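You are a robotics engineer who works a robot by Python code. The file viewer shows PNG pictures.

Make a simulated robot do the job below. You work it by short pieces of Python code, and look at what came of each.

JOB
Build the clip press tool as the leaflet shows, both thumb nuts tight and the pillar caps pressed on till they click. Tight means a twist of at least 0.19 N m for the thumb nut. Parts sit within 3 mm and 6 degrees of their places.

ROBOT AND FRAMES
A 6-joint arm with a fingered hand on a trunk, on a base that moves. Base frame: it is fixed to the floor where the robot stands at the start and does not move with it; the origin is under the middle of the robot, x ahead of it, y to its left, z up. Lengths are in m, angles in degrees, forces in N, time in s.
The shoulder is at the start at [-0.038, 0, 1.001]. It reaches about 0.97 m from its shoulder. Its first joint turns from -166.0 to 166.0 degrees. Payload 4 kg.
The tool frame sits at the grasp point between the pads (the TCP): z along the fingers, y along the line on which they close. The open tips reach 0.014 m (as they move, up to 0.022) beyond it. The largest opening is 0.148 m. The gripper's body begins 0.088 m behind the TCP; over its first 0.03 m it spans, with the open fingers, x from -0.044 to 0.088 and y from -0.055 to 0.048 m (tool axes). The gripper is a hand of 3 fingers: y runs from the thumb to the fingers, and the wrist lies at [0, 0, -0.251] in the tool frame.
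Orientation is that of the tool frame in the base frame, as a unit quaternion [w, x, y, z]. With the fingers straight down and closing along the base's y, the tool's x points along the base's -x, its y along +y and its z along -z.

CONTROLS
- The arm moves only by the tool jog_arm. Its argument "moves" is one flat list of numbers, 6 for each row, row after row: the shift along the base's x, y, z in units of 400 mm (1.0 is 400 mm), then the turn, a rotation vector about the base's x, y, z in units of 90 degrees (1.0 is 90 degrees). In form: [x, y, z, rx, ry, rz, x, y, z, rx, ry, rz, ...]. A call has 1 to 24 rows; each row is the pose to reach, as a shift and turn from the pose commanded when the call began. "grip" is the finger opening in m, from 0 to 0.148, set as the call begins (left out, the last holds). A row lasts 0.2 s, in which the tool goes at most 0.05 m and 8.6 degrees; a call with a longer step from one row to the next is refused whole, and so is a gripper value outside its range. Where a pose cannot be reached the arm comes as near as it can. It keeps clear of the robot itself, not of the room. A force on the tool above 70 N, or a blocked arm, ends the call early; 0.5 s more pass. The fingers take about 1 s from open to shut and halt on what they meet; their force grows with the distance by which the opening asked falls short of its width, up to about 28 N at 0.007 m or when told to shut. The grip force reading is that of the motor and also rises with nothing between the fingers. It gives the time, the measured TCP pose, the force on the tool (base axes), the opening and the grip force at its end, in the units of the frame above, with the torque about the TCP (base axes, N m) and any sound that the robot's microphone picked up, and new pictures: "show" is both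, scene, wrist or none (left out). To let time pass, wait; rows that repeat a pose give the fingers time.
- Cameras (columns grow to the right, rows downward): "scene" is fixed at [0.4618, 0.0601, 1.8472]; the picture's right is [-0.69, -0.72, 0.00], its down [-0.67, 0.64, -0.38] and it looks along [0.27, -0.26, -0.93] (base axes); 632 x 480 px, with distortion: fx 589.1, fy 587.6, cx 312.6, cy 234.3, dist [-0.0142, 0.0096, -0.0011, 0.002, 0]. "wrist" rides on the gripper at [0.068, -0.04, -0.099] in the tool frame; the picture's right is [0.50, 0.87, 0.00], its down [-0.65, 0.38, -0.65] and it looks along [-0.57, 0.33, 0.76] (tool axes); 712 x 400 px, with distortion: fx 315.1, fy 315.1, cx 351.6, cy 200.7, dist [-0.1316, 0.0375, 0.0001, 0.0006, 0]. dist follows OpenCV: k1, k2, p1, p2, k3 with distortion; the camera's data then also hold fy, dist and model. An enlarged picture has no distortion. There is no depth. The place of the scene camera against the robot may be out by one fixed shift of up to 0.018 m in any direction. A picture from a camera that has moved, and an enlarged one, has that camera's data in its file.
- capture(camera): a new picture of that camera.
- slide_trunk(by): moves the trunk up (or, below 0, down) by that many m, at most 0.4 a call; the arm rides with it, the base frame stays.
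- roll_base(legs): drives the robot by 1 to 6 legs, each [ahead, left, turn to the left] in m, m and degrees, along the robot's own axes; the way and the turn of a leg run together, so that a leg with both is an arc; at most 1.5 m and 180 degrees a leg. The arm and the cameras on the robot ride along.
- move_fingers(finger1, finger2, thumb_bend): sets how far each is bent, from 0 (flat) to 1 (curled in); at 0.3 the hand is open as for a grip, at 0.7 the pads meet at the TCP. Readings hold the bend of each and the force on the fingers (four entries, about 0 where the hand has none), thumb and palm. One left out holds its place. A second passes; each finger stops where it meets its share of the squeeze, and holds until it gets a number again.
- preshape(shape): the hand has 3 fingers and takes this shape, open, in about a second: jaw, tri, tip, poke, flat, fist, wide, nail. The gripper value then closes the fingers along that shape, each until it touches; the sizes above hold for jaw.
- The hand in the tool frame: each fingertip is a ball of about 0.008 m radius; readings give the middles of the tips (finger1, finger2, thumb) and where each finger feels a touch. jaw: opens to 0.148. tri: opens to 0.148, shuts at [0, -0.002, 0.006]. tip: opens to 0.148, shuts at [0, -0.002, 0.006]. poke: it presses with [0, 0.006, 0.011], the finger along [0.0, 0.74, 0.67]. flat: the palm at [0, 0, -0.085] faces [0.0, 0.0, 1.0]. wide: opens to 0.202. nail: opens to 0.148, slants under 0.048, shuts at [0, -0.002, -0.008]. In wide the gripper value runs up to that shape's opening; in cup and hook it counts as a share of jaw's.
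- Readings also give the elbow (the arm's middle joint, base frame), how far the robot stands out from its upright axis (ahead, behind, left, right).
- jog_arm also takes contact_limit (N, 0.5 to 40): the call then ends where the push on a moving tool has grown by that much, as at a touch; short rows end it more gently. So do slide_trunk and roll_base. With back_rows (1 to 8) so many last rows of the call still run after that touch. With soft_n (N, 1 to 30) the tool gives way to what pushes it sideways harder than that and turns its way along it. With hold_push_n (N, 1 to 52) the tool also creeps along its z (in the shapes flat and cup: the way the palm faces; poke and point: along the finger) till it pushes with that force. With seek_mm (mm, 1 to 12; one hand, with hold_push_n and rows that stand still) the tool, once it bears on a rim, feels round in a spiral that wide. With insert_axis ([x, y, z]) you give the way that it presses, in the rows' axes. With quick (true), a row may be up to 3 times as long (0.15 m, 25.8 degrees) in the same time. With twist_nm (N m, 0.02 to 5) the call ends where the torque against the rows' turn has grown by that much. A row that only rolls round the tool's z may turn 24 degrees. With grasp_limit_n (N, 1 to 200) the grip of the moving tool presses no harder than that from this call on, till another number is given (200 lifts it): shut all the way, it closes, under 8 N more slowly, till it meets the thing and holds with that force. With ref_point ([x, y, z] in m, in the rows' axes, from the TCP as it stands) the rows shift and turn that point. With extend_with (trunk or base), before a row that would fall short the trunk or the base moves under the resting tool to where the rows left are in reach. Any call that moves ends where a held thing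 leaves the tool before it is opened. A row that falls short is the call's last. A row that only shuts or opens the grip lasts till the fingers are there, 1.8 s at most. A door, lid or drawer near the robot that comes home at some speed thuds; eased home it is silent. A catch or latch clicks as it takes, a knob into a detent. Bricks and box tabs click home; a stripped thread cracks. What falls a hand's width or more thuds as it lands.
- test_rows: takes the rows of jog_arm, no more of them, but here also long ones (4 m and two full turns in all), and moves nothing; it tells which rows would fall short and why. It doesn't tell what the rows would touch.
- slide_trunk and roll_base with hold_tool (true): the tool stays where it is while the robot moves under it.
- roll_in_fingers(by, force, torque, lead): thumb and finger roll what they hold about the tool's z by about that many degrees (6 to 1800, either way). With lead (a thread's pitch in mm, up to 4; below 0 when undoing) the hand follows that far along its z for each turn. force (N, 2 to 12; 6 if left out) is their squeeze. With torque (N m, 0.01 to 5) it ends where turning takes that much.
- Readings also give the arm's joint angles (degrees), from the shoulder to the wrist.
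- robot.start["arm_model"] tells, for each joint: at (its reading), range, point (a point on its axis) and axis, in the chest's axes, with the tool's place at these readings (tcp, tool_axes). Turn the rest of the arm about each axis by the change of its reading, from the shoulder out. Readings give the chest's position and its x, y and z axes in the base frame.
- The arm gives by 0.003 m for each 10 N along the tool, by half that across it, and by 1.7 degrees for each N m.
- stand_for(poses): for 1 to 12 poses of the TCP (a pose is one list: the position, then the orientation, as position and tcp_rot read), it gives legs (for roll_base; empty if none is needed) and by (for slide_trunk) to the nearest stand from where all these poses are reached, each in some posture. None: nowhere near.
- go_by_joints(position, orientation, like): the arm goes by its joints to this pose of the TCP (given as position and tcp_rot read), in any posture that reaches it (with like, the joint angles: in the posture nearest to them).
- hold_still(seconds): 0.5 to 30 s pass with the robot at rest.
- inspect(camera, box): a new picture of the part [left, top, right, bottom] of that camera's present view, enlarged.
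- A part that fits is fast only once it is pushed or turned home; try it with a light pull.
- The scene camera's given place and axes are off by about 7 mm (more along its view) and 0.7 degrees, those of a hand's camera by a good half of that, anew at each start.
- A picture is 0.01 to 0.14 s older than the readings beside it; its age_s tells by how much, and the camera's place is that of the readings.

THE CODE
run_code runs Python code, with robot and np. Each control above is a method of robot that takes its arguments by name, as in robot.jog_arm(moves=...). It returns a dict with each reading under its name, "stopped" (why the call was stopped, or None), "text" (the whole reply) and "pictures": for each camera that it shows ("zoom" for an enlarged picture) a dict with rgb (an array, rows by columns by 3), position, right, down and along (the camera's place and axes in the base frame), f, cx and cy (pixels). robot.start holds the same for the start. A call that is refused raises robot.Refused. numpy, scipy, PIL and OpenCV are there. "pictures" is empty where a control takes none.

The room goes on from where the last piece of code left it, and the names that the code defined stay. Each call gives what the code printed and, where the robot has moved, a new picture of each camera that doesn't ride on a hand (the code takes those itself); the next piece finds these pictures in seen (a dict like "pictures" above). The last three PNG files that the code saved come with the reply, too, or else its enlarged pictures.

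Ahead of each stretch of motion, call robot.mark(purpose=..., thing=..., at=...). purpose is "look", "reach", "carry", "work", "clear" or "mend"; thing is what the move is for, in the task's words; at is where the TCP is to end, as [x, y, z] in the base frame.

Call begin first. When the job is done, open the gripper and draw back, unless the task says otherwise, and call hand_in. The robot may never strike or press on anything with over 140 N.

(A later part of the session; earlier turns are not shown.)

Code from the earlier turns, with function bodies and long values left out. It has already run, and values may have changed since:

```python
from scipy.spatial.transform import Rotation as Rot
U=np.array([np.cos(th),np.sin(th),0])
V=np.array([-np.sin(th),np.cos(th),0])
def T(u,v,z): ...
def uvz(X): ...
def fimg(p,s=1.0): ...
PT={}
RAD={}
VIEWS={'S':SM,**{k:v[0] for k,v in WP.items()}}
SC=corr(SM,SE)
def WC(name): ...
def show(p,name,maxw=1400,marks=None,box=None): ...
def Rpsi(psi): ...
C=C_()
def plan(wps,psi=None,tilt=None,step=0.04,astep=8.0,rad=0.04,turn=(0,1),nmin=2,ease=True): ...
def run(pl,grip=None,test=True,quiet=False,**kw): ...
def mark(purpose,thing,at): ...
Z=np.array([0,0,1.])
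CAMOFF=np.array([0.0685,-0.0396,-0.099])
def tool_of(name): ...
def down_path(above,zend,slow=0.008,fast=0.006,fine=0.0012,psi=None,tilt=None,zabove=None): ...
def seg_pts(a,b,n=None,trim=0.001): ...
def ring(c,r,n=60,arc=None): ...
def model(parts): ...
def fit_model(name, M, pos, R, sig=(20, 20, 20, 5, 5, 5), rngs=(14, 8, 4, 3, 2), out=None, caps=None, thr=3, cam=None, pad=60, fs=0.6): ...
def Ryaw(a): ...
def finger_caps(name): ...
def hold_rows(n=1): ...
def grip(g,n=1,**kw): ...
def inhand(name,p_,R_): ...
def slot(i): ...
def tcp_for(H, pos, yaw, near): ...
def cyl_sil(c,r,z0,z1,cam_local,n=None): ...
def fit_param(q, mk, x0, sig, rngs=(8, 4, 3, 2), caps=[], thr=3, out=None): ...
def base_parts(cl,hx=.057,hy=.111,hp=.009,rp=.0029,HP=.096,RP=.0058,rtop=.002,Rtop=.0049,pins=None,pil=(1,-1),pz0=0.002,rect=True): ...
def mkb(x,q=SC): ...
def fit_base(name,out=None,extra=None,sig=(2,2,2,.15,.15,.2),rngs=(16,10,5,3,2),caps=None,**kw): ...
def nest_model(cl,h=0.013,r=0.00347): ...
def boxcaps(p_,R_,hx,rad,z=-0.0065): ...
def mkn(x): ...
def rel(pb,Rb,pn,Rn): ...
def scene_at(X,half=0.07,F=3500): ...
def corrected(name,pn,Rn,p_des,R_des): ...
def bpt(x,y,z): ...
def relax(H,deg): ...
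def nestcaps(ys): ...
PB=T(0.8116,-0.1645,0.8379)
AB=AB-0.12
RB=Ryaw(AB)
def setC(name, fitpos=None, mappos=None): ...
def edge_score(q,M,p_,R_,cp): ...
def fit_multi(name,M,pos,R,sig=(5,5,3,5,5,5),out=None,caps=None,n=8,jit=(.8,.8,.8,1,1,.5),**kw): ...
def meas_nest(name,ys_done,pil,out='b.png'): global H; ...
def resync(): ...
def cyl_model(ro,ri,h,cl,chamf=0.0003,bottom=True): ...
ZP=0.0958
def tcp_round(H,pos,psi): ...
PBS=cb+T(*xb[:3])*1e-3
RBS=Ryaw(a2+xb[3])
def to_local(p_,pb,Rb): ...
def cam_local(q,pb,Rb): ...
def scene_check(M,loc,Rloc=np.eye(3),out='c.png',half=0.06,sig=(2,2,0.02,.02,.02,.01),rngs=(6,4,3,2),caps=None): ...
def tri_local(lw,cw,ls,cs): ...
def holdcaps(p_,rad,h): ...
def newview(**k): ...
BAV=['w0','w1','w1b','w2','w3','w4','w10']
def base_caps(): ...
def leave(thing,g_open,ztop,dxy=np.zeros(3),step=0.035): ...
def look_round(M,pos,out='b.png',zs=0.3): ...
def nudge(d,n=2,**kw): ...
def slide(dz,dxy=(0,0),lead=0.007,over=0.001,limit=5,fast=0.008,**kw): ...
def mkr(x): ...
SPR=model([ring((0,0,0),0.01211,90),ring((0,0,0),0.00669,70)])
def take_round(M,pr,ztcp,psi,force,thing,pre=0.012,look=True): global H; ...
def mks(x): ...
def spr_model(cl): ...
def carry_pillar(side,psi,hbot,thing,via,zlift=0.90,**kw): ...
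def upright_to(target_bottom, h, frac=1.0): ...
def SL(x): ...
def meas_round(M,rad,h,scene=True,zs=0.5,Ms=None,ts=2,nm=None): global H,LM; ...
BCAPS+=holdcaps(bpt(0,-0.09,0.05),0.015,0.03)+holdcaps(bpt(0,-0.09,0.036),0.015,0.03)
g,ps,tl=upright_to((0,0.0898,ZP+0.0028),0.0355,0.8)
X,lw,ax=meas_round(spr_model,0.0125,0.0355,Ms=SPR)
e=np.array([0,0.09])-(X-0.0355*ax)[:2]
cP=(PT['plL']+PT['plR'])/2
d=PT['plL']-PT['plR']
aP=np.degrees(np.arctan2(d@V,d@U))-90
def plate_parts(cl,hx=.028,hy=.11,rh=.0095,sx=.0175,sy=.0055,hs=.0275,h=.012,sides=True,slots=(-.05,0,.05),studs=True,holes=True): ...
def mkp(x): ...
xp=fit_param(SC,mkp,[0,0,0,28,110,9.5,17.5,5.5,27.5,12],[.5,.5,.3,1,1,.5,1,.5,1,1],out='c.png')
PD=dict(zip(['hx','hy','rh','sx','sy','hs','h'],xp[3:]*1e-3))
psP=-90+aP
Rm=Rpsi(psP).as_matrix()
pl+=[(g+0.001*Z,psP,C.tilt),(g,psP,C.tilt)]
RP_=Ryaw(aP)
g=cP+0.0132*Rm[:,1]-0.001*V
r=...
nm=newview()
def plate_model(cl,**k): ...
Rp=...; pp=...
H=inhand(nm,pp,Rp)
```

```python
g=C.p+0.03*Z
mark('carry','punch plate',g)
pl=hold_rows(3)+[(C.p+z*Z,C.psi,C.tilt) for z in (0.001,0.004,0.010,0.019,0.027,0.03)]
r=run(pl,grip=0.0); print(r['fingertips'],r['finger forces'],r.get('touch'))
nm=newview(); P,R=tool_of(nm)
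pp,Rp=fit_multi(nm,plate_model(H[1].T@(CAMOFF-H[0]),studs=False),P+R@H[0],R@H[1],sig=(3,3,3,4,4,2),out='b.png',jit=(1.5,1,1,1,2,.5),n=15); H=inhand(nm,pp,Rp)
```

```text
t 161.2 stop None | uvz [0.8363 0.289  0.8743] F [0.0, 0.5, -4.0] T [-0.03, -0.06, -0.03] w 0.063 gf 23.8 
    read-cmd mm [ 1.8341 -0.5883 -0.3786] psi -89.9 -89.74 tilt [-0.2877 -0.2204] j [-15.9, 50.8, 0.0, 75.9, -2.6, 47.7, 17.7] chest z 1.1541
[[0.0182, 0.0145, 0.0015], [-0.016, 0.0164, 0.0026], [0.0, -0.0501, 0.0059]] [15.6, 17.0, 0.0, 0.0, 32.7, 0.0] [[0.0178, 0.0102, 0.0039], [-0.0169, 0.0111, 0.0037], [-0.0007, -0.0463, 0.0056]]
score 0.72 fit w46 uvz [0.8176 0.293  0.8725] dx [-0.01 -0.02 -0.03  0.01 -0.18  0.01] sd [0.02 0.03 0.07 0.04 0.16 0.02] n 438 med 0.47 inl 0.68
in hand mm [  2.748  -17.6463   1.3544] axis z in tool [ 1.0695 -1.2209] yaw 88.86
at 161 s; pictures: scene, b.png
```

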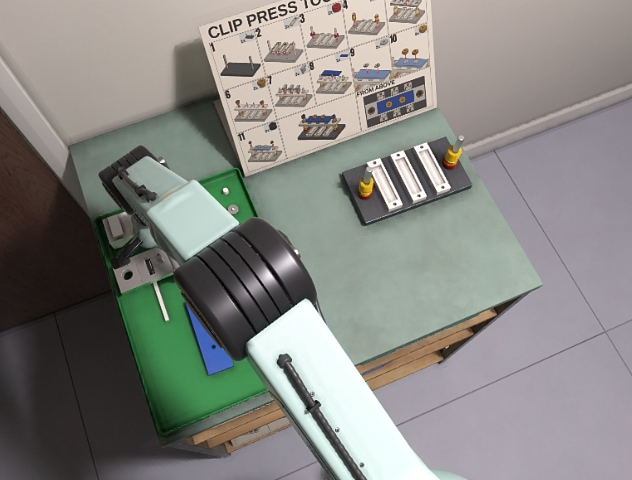

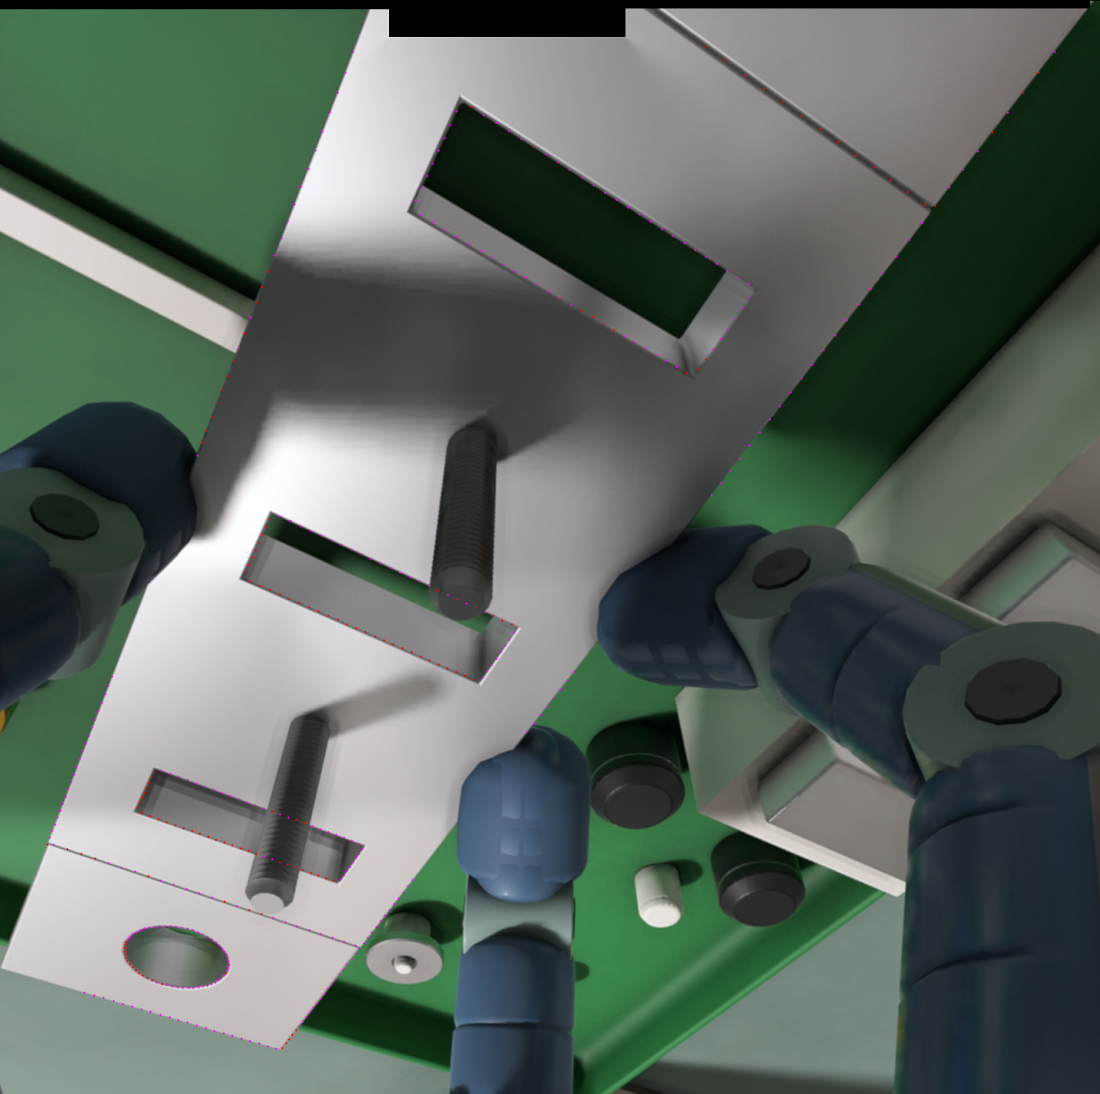

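```python
g,ps,tl=tcp_for(H,bpt(0,0,ZP+0.008+0.012),AB,-90); tl=tl*np.array([1,1,0]); print(uvz(g),ps,uvz(tl))
mark('carry','punch plate to the pillars',g)
u_,v_,z_=uvz(g); p0_=uvz(C.p)
pl=plan([T(p0_[0],p0_[1]-0.02,0.93),T(u_,0.13,z_+0.016),T(u_,v_,z_+0.012),g+0.003*Z],ps,tilt=tl,rad=[0.04,0.08,0.012],step=0.04,turn=(0,0.8))+[(g+0.001*Z,ps,tl),(g,ps,tl)]
r=run(pl); print(r['fingertips'],r['finger forces'])
BCAPS+=holdcaps(bpt(0,0.09,0.05),0.015,0.03)+holdcaps(bpt(0,0.09,0.036),0.015,0.03); BKW=dict(pz0=0.052)
nm=newview(); P,R=tool_of(nm)
pp,Rp=fit_multi(nm,plate_model(H[1].T@(CAMOFF-H[0]),studs=False),P+R@H[0],R@H[1],sig=(3,3,3,4,4,2),out='b.png',jit=(1.5,1,1,1,2,.5),n=15); H=inhand(nm,pp,Rp)
show(WC(nm),'a.png',maxw=1400)
qs=scene_at(SL([0,0,0.09]),0.13); show(qs,'c.png')
```

```text
[ 0.8291 -0.168   0.9546] -92.33708225206016 [ 1.1187  1.1763 -0.    ]
t 164.7 stop None | uvz [ 0.8319 -0.1695  0.9525] F [0.1, 0.1, -3.9] T [-0.03, -0.05, 0.0] w 0.0628 gf 24.1 
    read-cmd mm [ 2.7898 -1.5174 -2.1266] psi -92.53 -92.34 tilt [1.0498 1.0809] j [26.9, 51.8, 0.0, 59.8, 3.3, 64.8, -25.6] chest z 1.1541
[[0.0192, 0.015, 0.0022], [-0.0158, 0.0147, 0.0018], [0.0, -0.0501, 0.0059]] [15.1, 16.7, 0.0, 0.0, 31.8, 0.1]
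score 0.78 fit w47 uvz [ 0.8132 -0.164   0.9514] dx [ 0. -0. -0. -0. -0.  0.] sd [0.02 0.03 0.05 0.03 0.14 0.02] n 440 med 0.38 inl 0.78
in hand mm [  2.5655 -17.5581   1.5859] axis z in tool [ 1.445  -0.7451] yaw 88.69
at 165 s; pictures: scene, b.png, a.png, c.png
```

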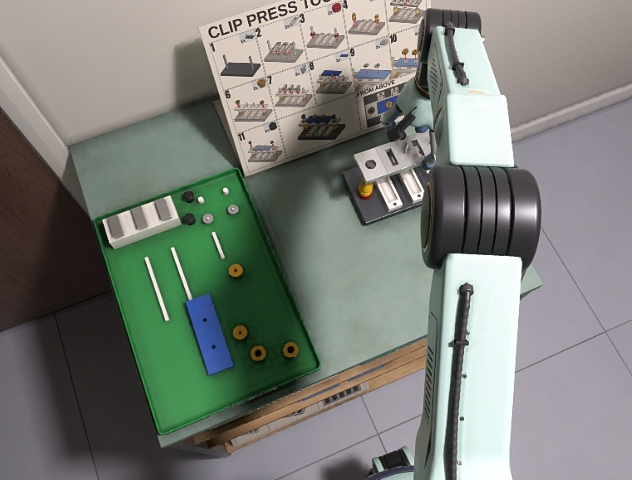

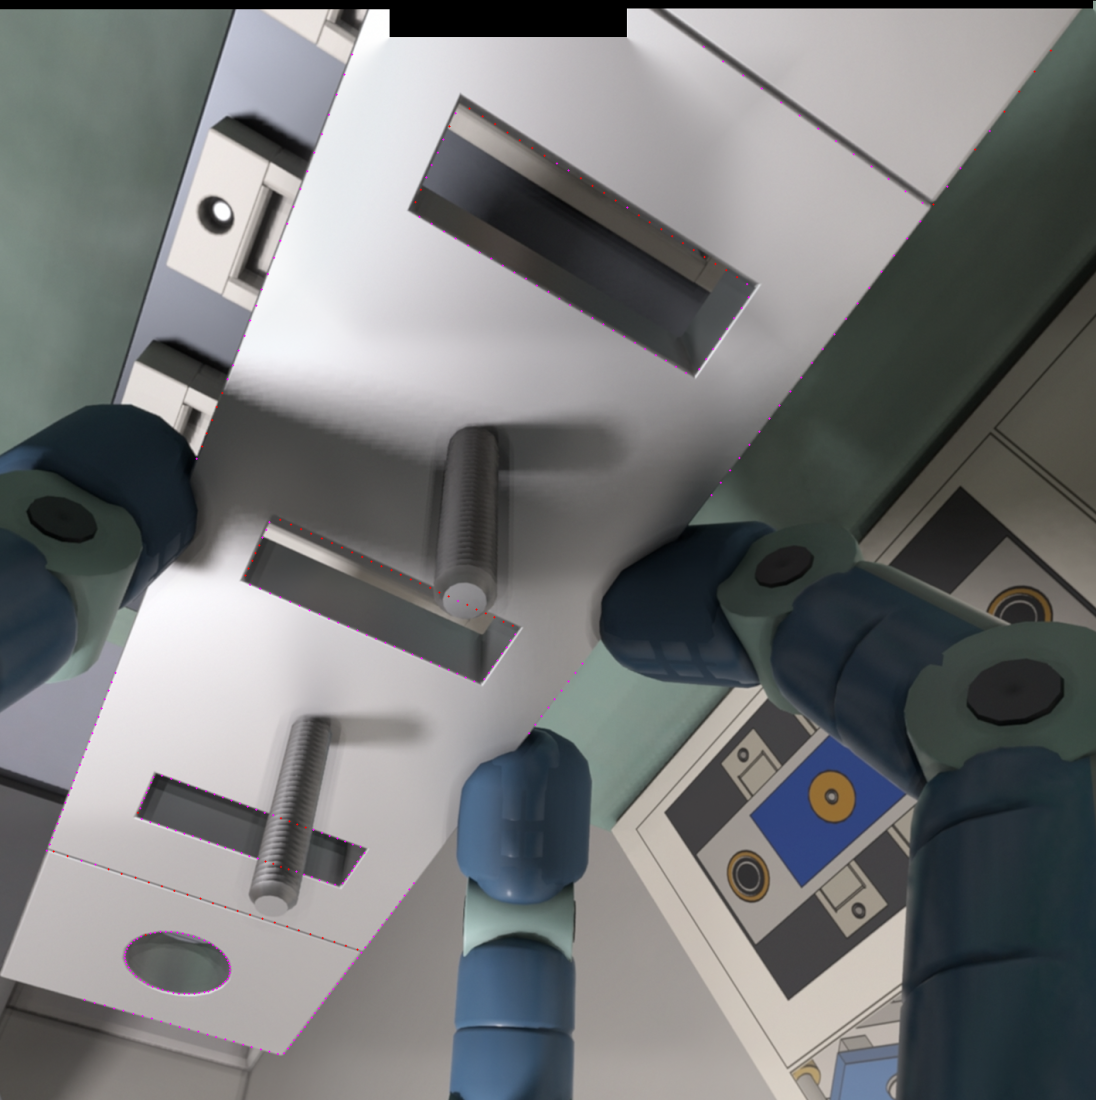

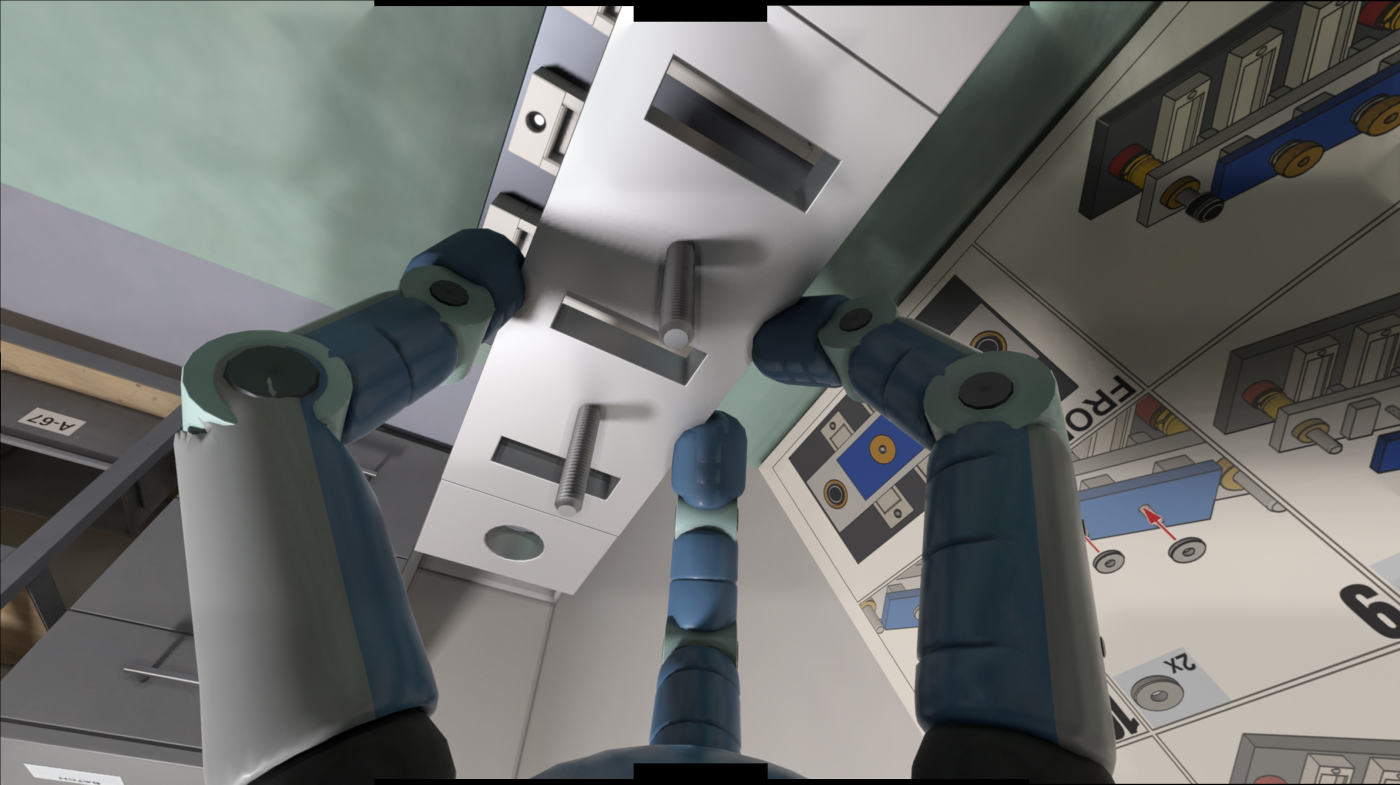

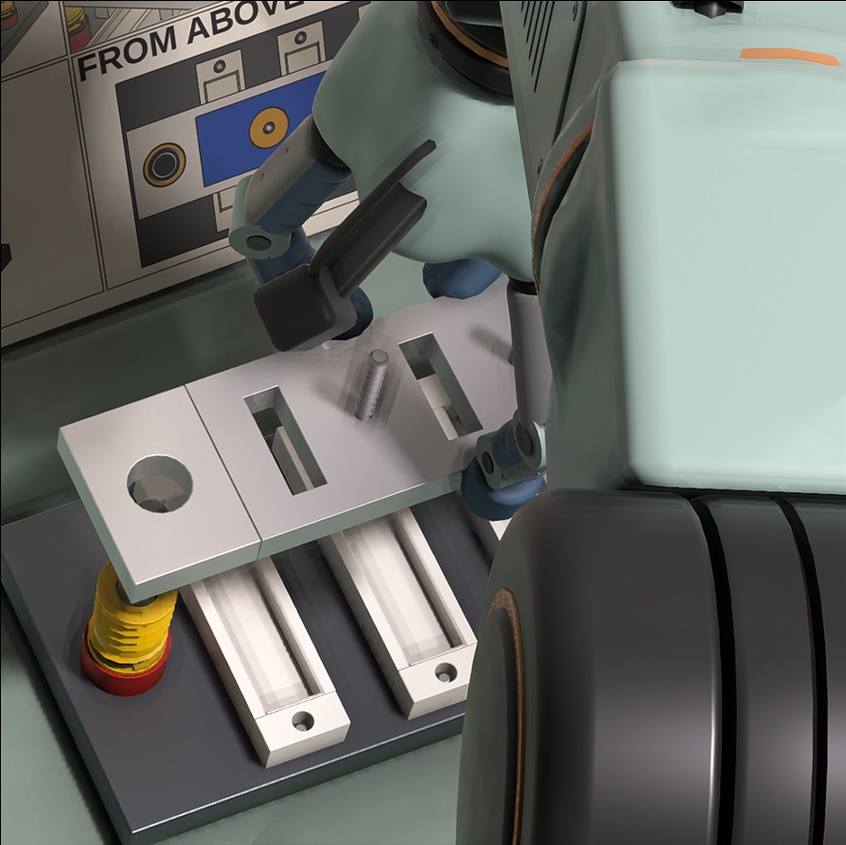

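```python
def scene_plate(loc,Rloc,out='c.png',sig=(2,2,0.05,.05,.05,.5),**k):
    X=SL(loc); qs=scene_at(X,0.13); M=plate_model((RBS@Rloc).T@(qs['position']-X),**k)
    keep=M[0][:,1]>k.get('ymin',-0.012) if False else M[0][:,1]>-0.005
    p_,R_=fit_model('S',(M[0][keep],M[1][keep]),X,RBS@Rloc,sig=sig,cam=qs,out=out,rngs=(8,5,3,2))
    l=to_local(p_,PBS,RBS); print('scene local',(l*1000).round(2),Rot.from_matrix(RBS.T@R_).as_rotvec(degrees=True).round(2)); return l,RBS.T@R_
lw,rv=rel(PB,RB,pp,Rp)
ls,Rl=scene_plate(lw,RB.T@Rp,studs=False)
e=(lw+ls)/2; print(e*1000)
if np.linalg.norm(e[:2])<0.003:
    g,ps,tl=corrected(nm,bpt(*e),Rp,bpt(0.0005,-0.0004,0.0495+0.012+0.003),RB); print(uvz(g-C.p)*1000,ps,uvz(tl))
    mark('carry','punch plate onto the pillars',g-0.003*Z)
    pl=down_path(np.r_[g[:2],C.p[2]-0.003],g[2],slow=0.004,fast=0.005,fine=0.002,psi=ps,tilt=tl)
    r=run(pl,contact_limit=4); print(r['fingertips'],r['finger forces'])
    nm=newview(); P,R=tool_of(nm)
    pp,Rp=fit_multi(nm,plate_model(H[1].T@(CAMOFF-H[0]),studs=False),P+R@H[0],R@H[1],sig=(3,3,3,4,4,2),out='b.png',jit=(.5,.5,.5,.5,1,.3),n=6); H=inhand(nm,pp,Rp)
    show(WC(nm),'a.png',maxw=1400); lw,rv=rel(PB,RB,pp,Rp); ls,Rl=scene_plate(lw,RB.T@Rp,studs=False)
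```

```text
rel mm [  1.55   0.53 113.48] rot [-0.31  0.53 -0.01]
fit S uvz [ 0.8131 -0.1649  0.9527] dx [-1.26 -1.04 -0.    0.   -0.01  0.03] sd [0.11 0.07 0.05 0.05 0.05 0.09] n 400 med 0.29 inl 0.88
scene local [  0.32  -0.54 113.48] [-0.31  0.52  0.01]
[  0.9338  -0.0051 113.4841]
[ -0.4528  -0.3875 -48.831 ] -92.30582756705098 [ 1.4217  0.6438 -0.    ]
t 167.5 stop None | uvz [ 0.8289 -0.1688  0.9042] F [-0.4, -0.4, -3.9] T [-0.01, -0.03, -0.02] w 0.0628 gf 23.5 
    read-cmd mm [ 0.2542 -0.3818 -1.5956] psi -92.37 -92.31 tilt [1.4225 0.8176] j [27.0, 55.3, 0.0, 61.3, 4.1, 59.9, -26.3] chest z 1.1541
[[0.0192, 0.015, 0.0022], [-0.0153, 0.0149, 0.0034], [0.0, -0.0501, 0.0059]] [15.1, 16.7, 0.1, 0.1, 31.9, 0.0]
score 0.76 fit w48 uvz [ 0.8116 -0.1655  0.9031] dx [-0.   -0.   -0.    0.   -0.02  0.  ] sd [0.02 0.03 0.05 0.04 0.15 0.02] n 440 med 0.52 inl 0.78
in hand mm [  2.5724 -17.5802   1.6501] axis z in tool [ 1.5016 -0.7816] yaw 88.68
rel mm [ 0.04 -1.01 65.2 ] rot [ 0.1   0.17 -0.03]
fit S uvz [ 0.8116 -0.1649  0.9045] dx [-1.23  0.47 -0.   -0.   -0.    0.11] sd [0.11 0.07 0.05 0.05 0.05 0.09] n 400 med 0.33 inl 0.85
scene local [-1.2  -0.57 65.2 ] [0.1  0.17 0.08]
at 168 s; pictures: scene, b.png, a.png, c.png
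```

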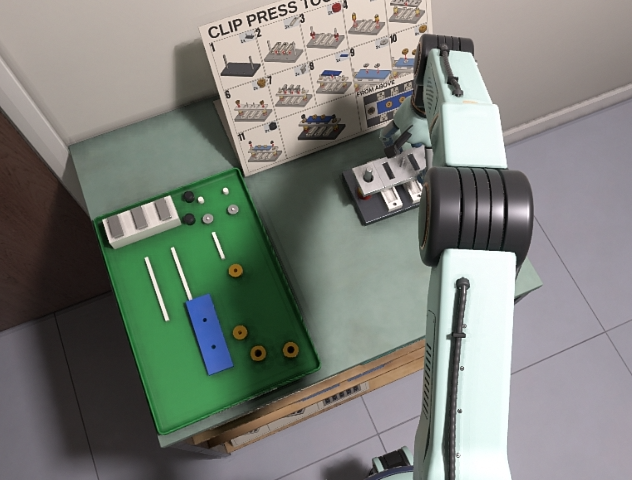

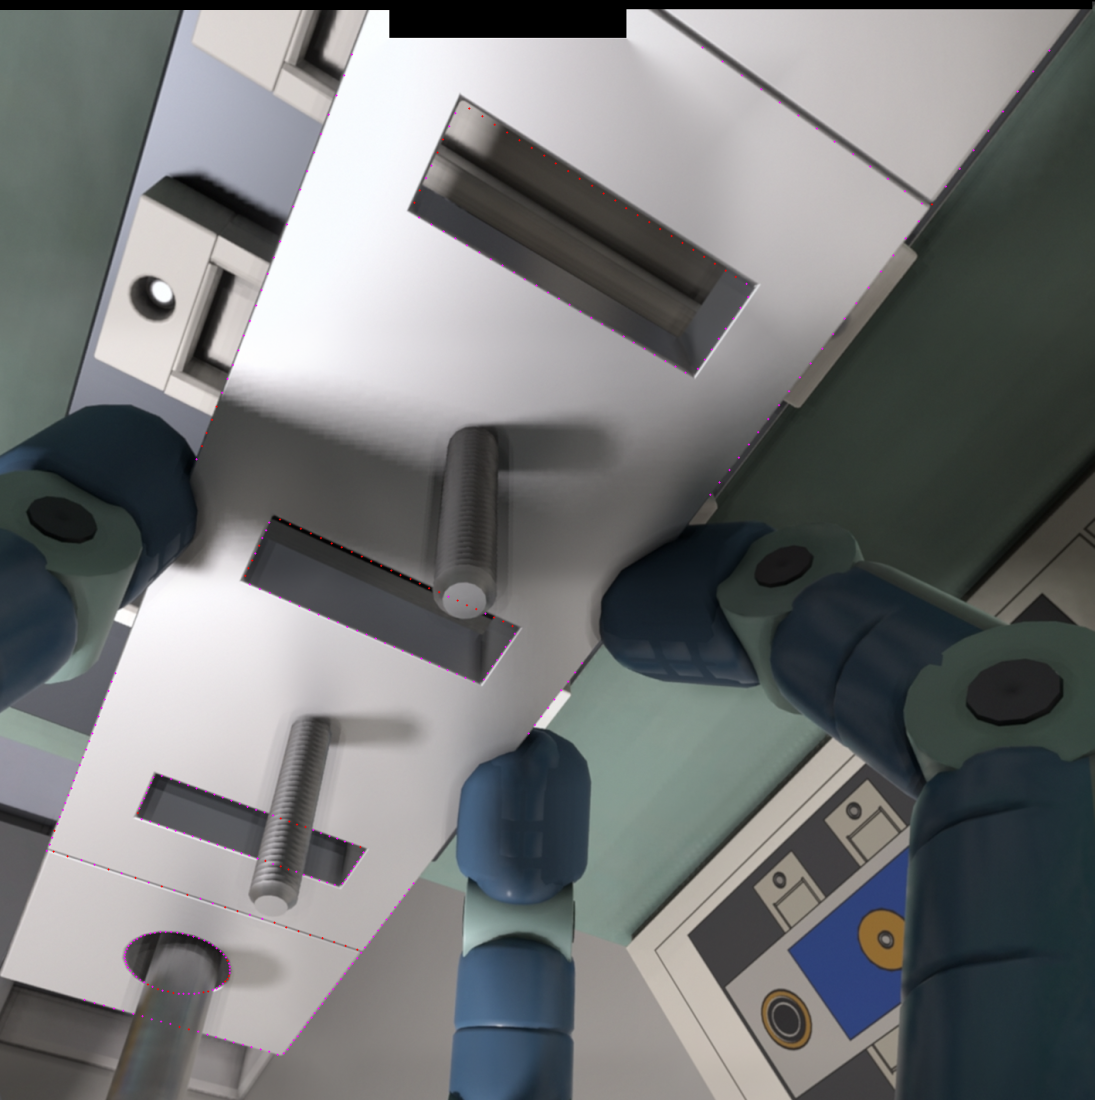

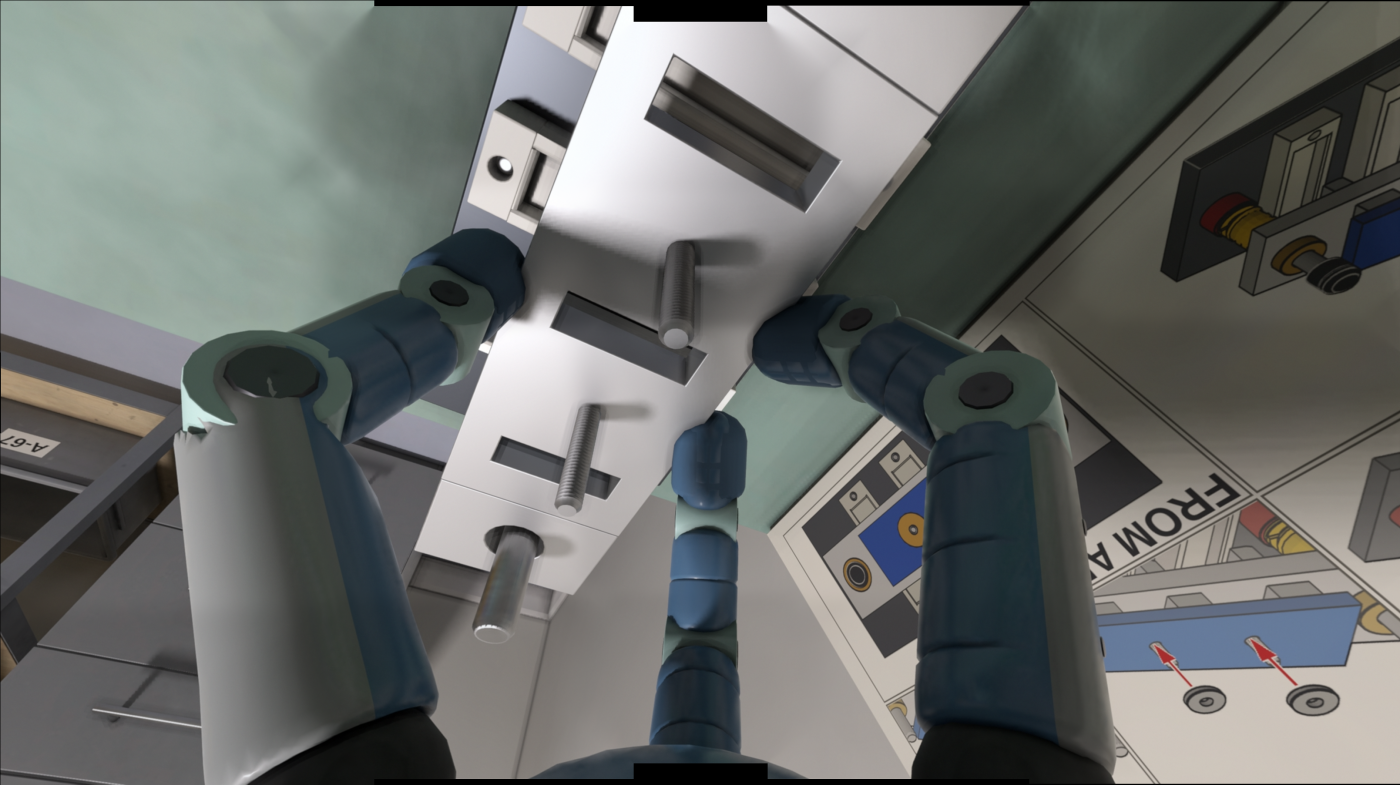

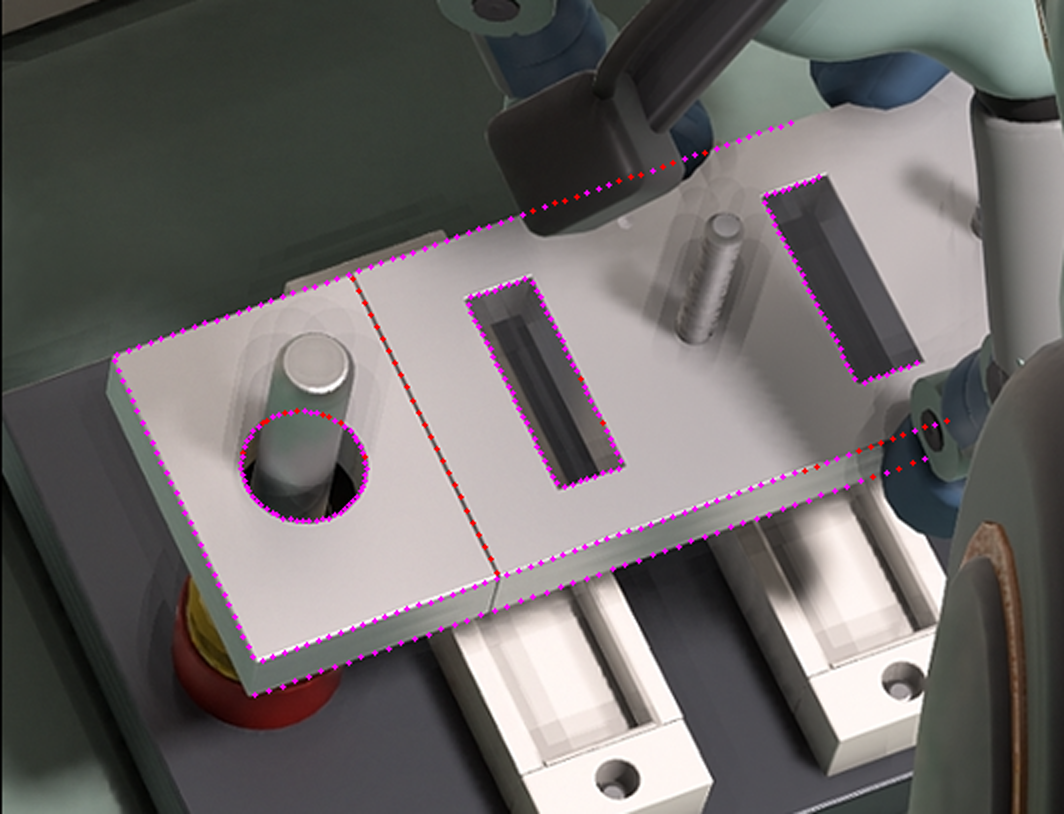

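```python
print(PD, RAD, BKW, BCAPS)
print({k:np.round(uvz(v),4) for k,v in PT.items()})
```

```text
{'hx': np.float64(0.027921870052824996), 'hy': np.float64(0.10985641173998238), 'rh': np.float64(0.009432977071868848), 'sx': np.float64(0.01744362945545835), 'sy': np.float64(0.005409566385120827), 'hs': 0.03, 'h': 0.0117} {'nA_f': np.float64(0.0034622259624204816), 'nA_n': np.float64(0.003487853023456352), 'nB_f': np.float64(0.00348949462287949), 'nB_n': np.float64(0.003496498695661561), 'nC_l': np.float64(0.003480356633081146), 'nC_r': np.float64(0.0034445517589480543), 'red1': np.float64(0.006402499071044693), 'red2': np.float64(0.006422196105387036), 'spr1': np.float64(0.006739073981867103), 'spr2': np.float64(0.006702770262565628), 'plL': np.float64(0.009406857055408502), 'plR': np.float64(0.009450941771150643), 'bush1': np.float64(0.006313097825291853), 'bush2': np.float64(0.006321060691813246), 'bl_f': np.float64(0.00363408811214151), 'bl_n': np.float64(0.0036487540629439323), 'nut1': np.float64(0.012158596439801462), 'nut2': np.float64(0.012140662771297852), 'w1': np.float64(0.009832832607990442), 'w2': np.float64(0.009801067900358552), 'cap1': np.float64(0.006588804321971152), 'cap2': np.float64(0.00655019534886403), 'pilL': np.float64(0.004931372272686264), 'pilR': np.float64(0.004883605102617963), 'pin1f': np.float64(0.002037875173836284), 'pin2f': np.float64(0.002014379108396764), 'pin3f': np.float64(0.0020401778357046897), 'pin1n': np.float64(0.0019453038126002362), 'pin2n': np.float64(0.001946391946718561), 'pin3n': np.float64(0.001952611322250093)} {'pz0': 0.052} [(array([ 0.7283, -0.37  ,  0.8477]), array([ 0.7283, -0.37  ,  0.8421]), 0.016), (array([ 0.6582, -0.5358,  0.8477]), array([ 0.6582, -0.5358,  0.8421]), 0.016), (array([ 0.6582, -0.5358,  0.8789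]), array([ 0.6582, -0.5358,  0.8669]), 0.015), (array([ 0.6582, -0.5358,  0.8649]), array([ 0.6582, -0.5358,  0.8529]), 0.015), (array([ 0.7283, -0.37  ,  0.8789]), array([ 0.7283, -0.37  ,  0.8669]), 0.015), (array([ 0.7283, -0.37  ,  0.8649]), array([ 0.7283, -0.37  ,  0.8529]), 0.015)]
{'nA_f': array([0.7612, 0.1515, 0.8385]), 'nA_n': array([0.6672, 0.1537, 0.8385]), 'nB_f': array([0.7413, 0.374 , 0.8384]), 'nB_n': array([0.6506, 0.3493, 0.8384]), 'nC_l': array([0.5587, 0.3729, 0.8384]), 'nC_r': array([0.5772, 0.2807, 0.8384]), 'red1': array([0.8298, 0.1513, 0.8387]), 'red2': array([0.7055, 0.2   , 0.8387]), 'spr1': array([0.9371, 0.19  , 0.8606]), 'spr2': array([0.6209, 0.3426, 0.8606]), 'plL': array([0.8209, 0.3805, 0.8441]), 'plR': array([0.8217, 0.2005, 0.844 ]), 'bush1': array([0.5901, 0.1662, 0.8437]), 'bush2': array([0.6057, 0.2196, 0.8438]), 'bl_f': array([0.6968, 0.2853, 0.8379]), 'bl_n': array([0.6469, 0.2868, 0.835 ]), 'nut1': array([0.7622, 0.2046, 0.8386]), 'nut2': array([0.6524, 0.236 , 0.8386]), 'w1': array([0.8797, 0.2177, 0.835 ]), 'w2': array([0.8799, 0.1677, 0.8351]), 'cap1': array([0.9377, 0.2365, 0.8417]), 'cap2': array([0.8925, 0.25  , 0.8417]), 'pilL': array([ 0.8151, -0.0745,  0.9344]), 'pilR': array([ 0.8111, -0.2546,  0.9344]), 'pin1f': array([ 0.8611, -0.1155,  0.8475]), 'pin2f': array([ 0.86  , -0.1656,  0.8475]), 'pin3f': array([ 0.8589, -0.2156,  0.8475]), 'pin1n': array([ 0.7671, -0.1135,  0.8475]), 'pin2n': array([ 0.766 , -0.1634,  0.8476]), 'pin3n': array([ 0.7648, -0.2135,  0.8472])}
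at 168 s; pictures: none, as the robot has not moved
```

```python
show(WC('w48'),'a.png')
qs=scene_at(bpt(0,0,0.05),0.16); show(qs,'b.png')
```

```text
at 168 s; pictures: a.png, b.png
```

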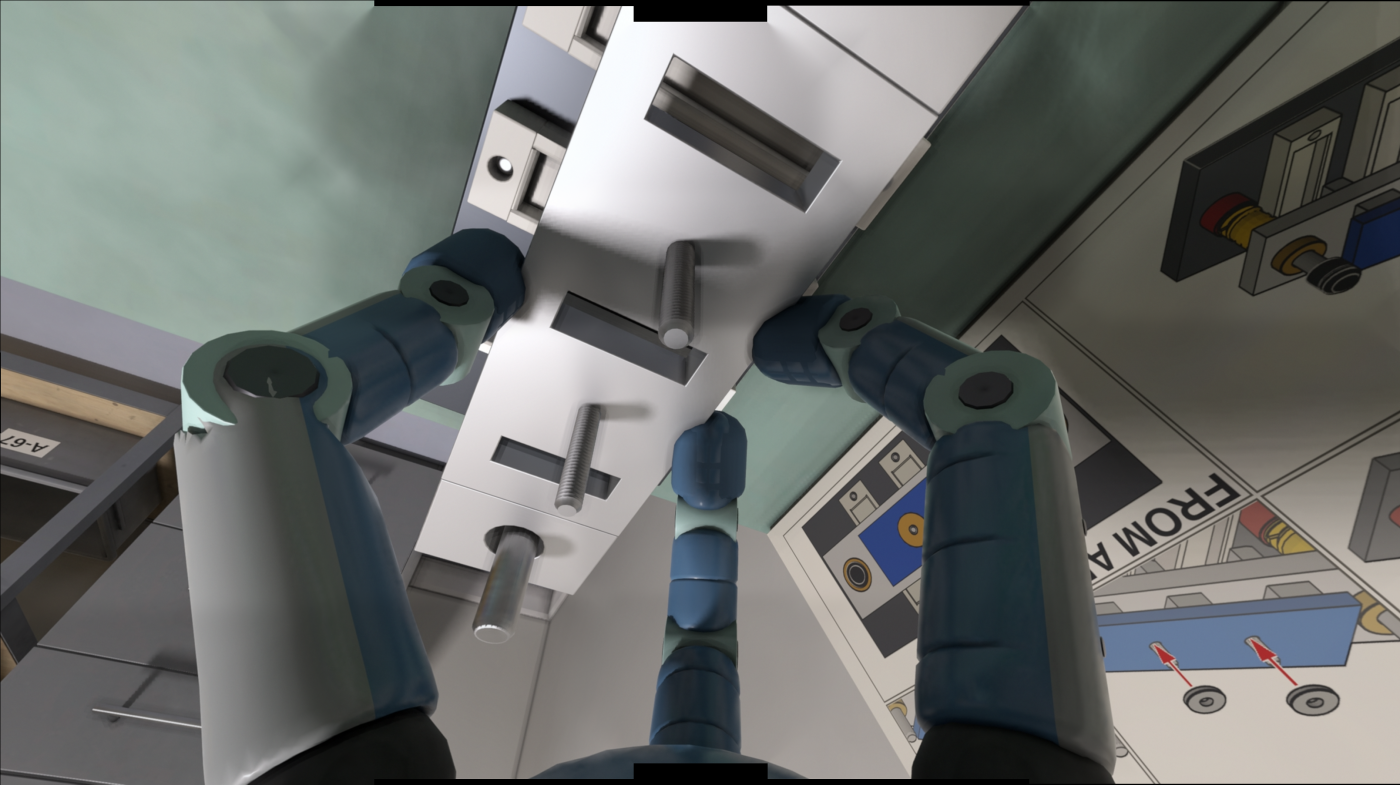

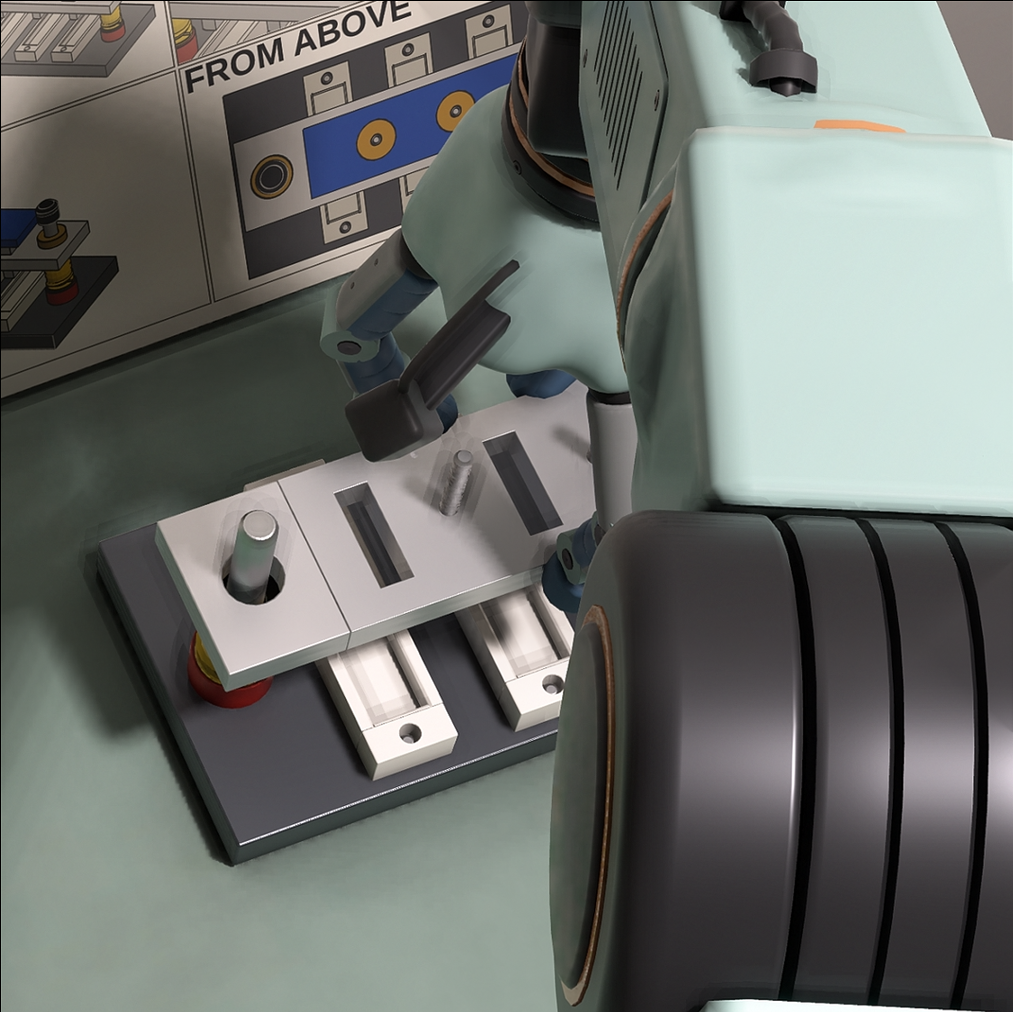

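```python
mark('carry','punch plate',C.p+RB@np.array([0.0009,0.0007,-0.0036]))
r=nudge((0.0009,0.0007,-0.0022),contact_limit=3)
l,Rl=scene_plate(np.array([0,0,0.063]),np.eye(3),studs=False)
nm=newview(); show(WC(nm),'a.png')
print(r['contact_force'],r['ft_torque'],r['finger forces'])
```

```text
t 168.4 stop None | uvz [ 0.8308 -0.1695  0.9034] F [-0.3, 0.0, -3.7] T [-0.04, -0.07, -0.01] w 0.0628 gf 24.2 
    read-cmd mm [ 1.1579 -1.8456 -0.1956] psi -92.62 -92.31 tilt [1.5845 0.8415] j [26.9, 55.5, 0.0, 61.1, 4.1, 59.8, -26.2] chest z 1.1541
fit S uvz [ 0.8119 -0.1645  0.9023] dx [-0.97 -0.1  -0.    0.    0.01  0.01] sd [0.1  0.07 0.05 0.05 0.05 0.08] n 400 med 0.33 inl 0.83
scene local [-0.97 -0.12 63.  ] [0.   0.01 0.01]
[-0.3, 0.0, -3.7] [-0.04, -0.07, -0.01] [15.2, 16.8, 0.0, 0.0, 31.9, 0.0]
at 168 s; pictures: scene, c.png, a.png
```

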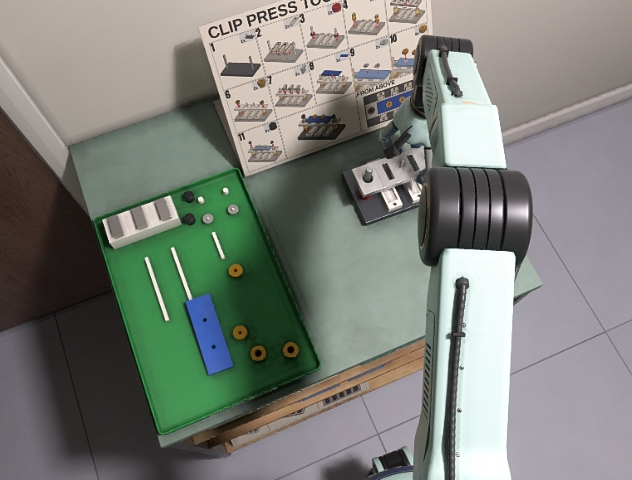

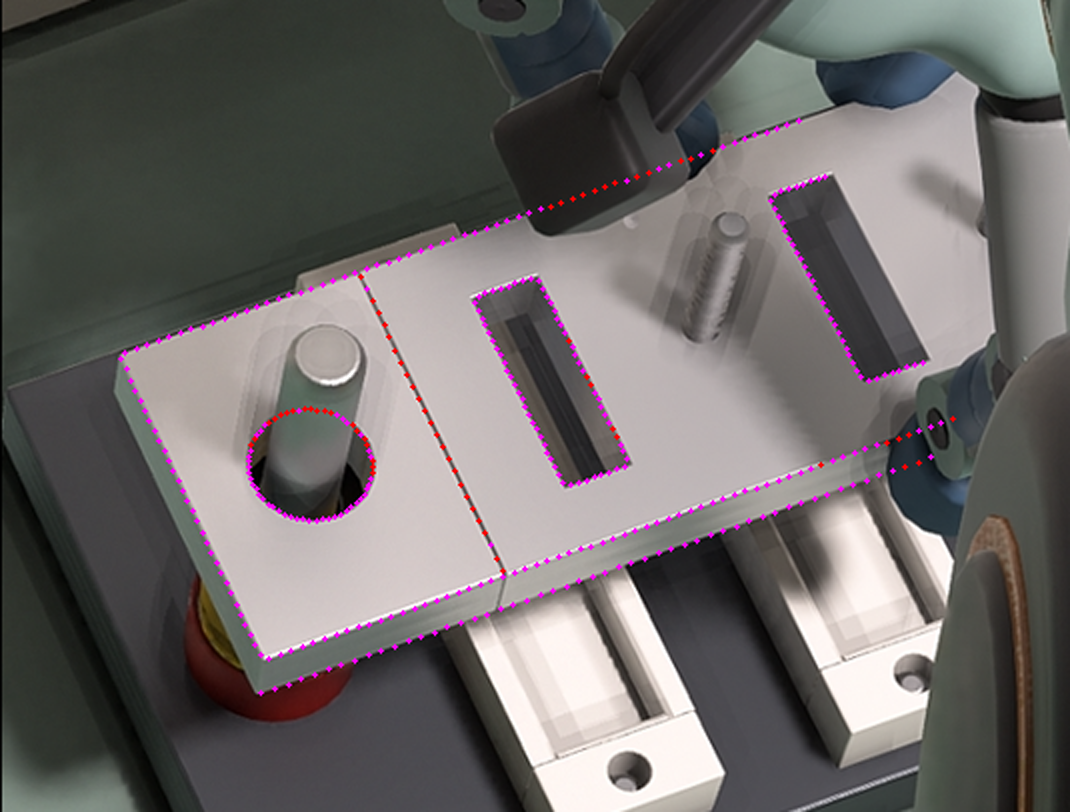

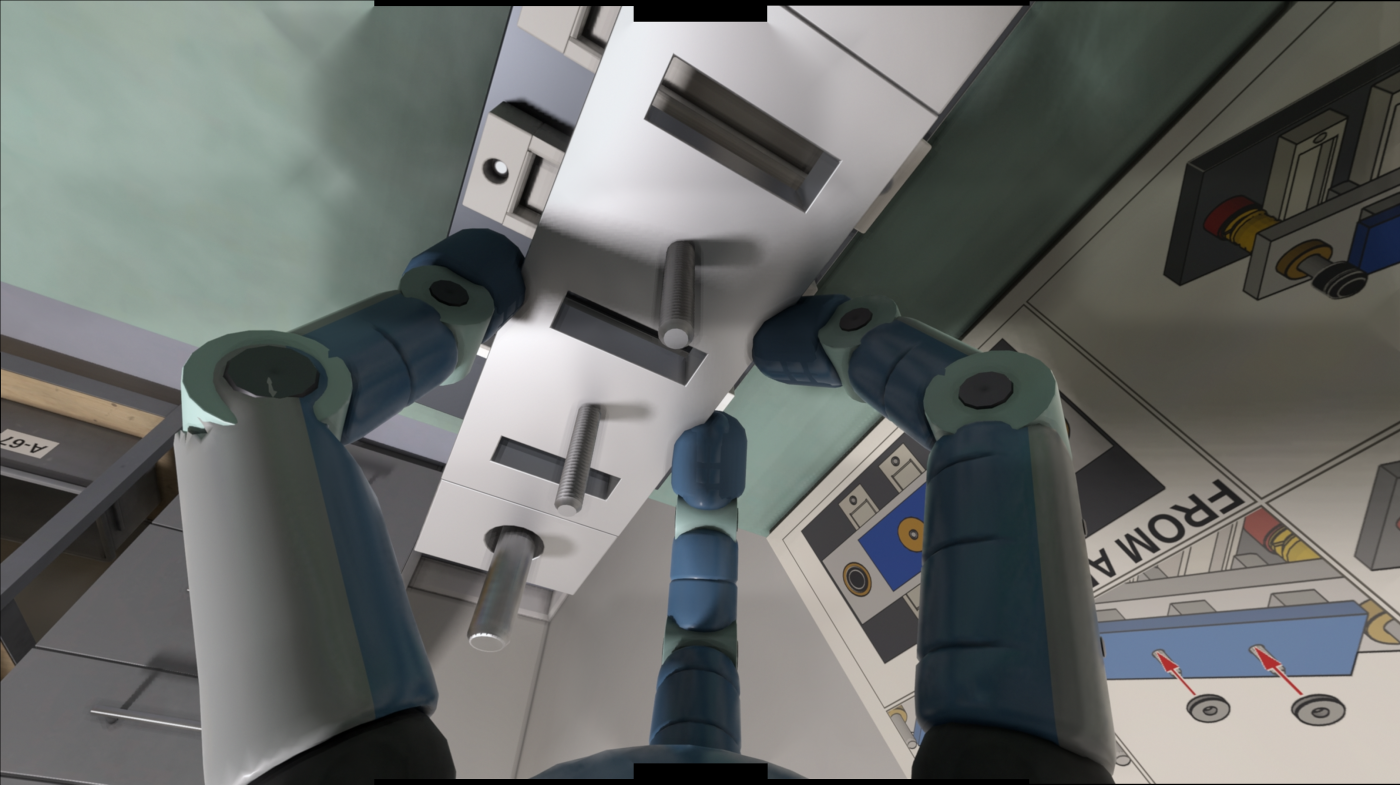

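```python
def gapcheck(nm,l,Rl):
    q=WC(nm); P,R=tool_of(nm); fimg(VIEWS[nm]); q['_f1.0']=VIEWS[nm]['_f1.0']
    pn,Rn=P+R@H[0],R@H[1]
    pn,Rn=fit_model(nm,plate_model(Rn.T@(q['position']-pn),studs=False),pn,Rn,sig=(1,1,1,.5,.5,.5),rngs=(4,3,2))
    cl=Rn.T@(q['position']-pn)
    def mk(x):
        c=(x[0]*1e-3,-0.09+x[1]*1e-3); h=x[2]*1e-3
        M=model(cyl_sil(c,0.006,0.003,h-0.002,cl,40)+[ring((c[0],c[1],h),0.0049,40)])
        return pn+M[0]@Rn.T,M[1]@Rn.T
    x=fit_param(q,mk,[0,0,32.8],[2,2,2],rngs=(10,6,3,2),out='a.png')
    qs=scene_at(SL((0,0.09,0.07)),0.03); p2,R2=SL(l),RBS@Rl; c2=R2.T@(qs['position']-p2)
    def mk2(x):
        c=(x[0]*1e-3,0.09+x[1]*1e-3); h=x[2]*1e-3
        M=model(cyl_sil(c,0.006,0.0,h-0.002,c2,30)+[ring((c[0],c[1],h),0.0049,40)])
        return p2+M[0]@R2.T,M[1]@R2.T
    x2=fit_param(qs,mk2,[0,0,32.8],[2,2,.05],rngs=(6,3,2),out='b.png')
    print('cam dirs wrist',((cl-np.array([0,-.09,0.033]))/(cl[2]-0.033)).round(2),'scene',(c2/c2[2]).round(2))
    return pn,Rn
pn,Rn=gapcheck(nm,l,Rl)
pb,Rb=fit_base(nm,'c.png',caps=base_caps()+[(pn+Rn@np.array([x,-.11,-.006]),pn+Rn@np.array([x,.11,-.006]),0.011) for x in(-0.02,-0.007,0.007,0.02)],rngs=(10,6,3,2),pins=[-1,0,1] if False else [],pil=(-1,),pz0=0.066)
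rel(pb,Rb,pn,Rn); rel(PB,RB,pn,Rn)
```

```text
fit w49 uvz [ 0.8115 -0.165   0.9012] dx [ 0.   -0.   -0.01 -0.01 -0.01 -0.01] sd [0.02 0.03 0.05 0.04 0.14 0.02] n 440 med 0.51 inl 0.78
param [ 0.98 -1.18 32.29] sd [0.09 0.74 0.33] med 0.39 inl 0.71
param [ 1.2   0.14 32.8 ] sd [0.15 0.11 0.05] med 0.25 inl 0.9
cam dirs wrist [-0.29  2.17  1.  ] scene [-0.45  0.39  1.  ]
fit w49 uvz [ 0.8125 -0.165   0.8377] dx [ 0.88 -0.51 -0.23 -0.01 -0.05 -0.07] sd [0.04 0.35 0.13 0.11 0.09 0.08] n 157 med 0.26 inl 0.8
rel mm [-0.96 -0.   63.51] rot [0.09 0.31 0.05]
rel mm [-0.12 -0.48 63.27] rot [ 0.08  0.26 -0.02]
at 168 s; pictures: a.png, b.png, c.png
```

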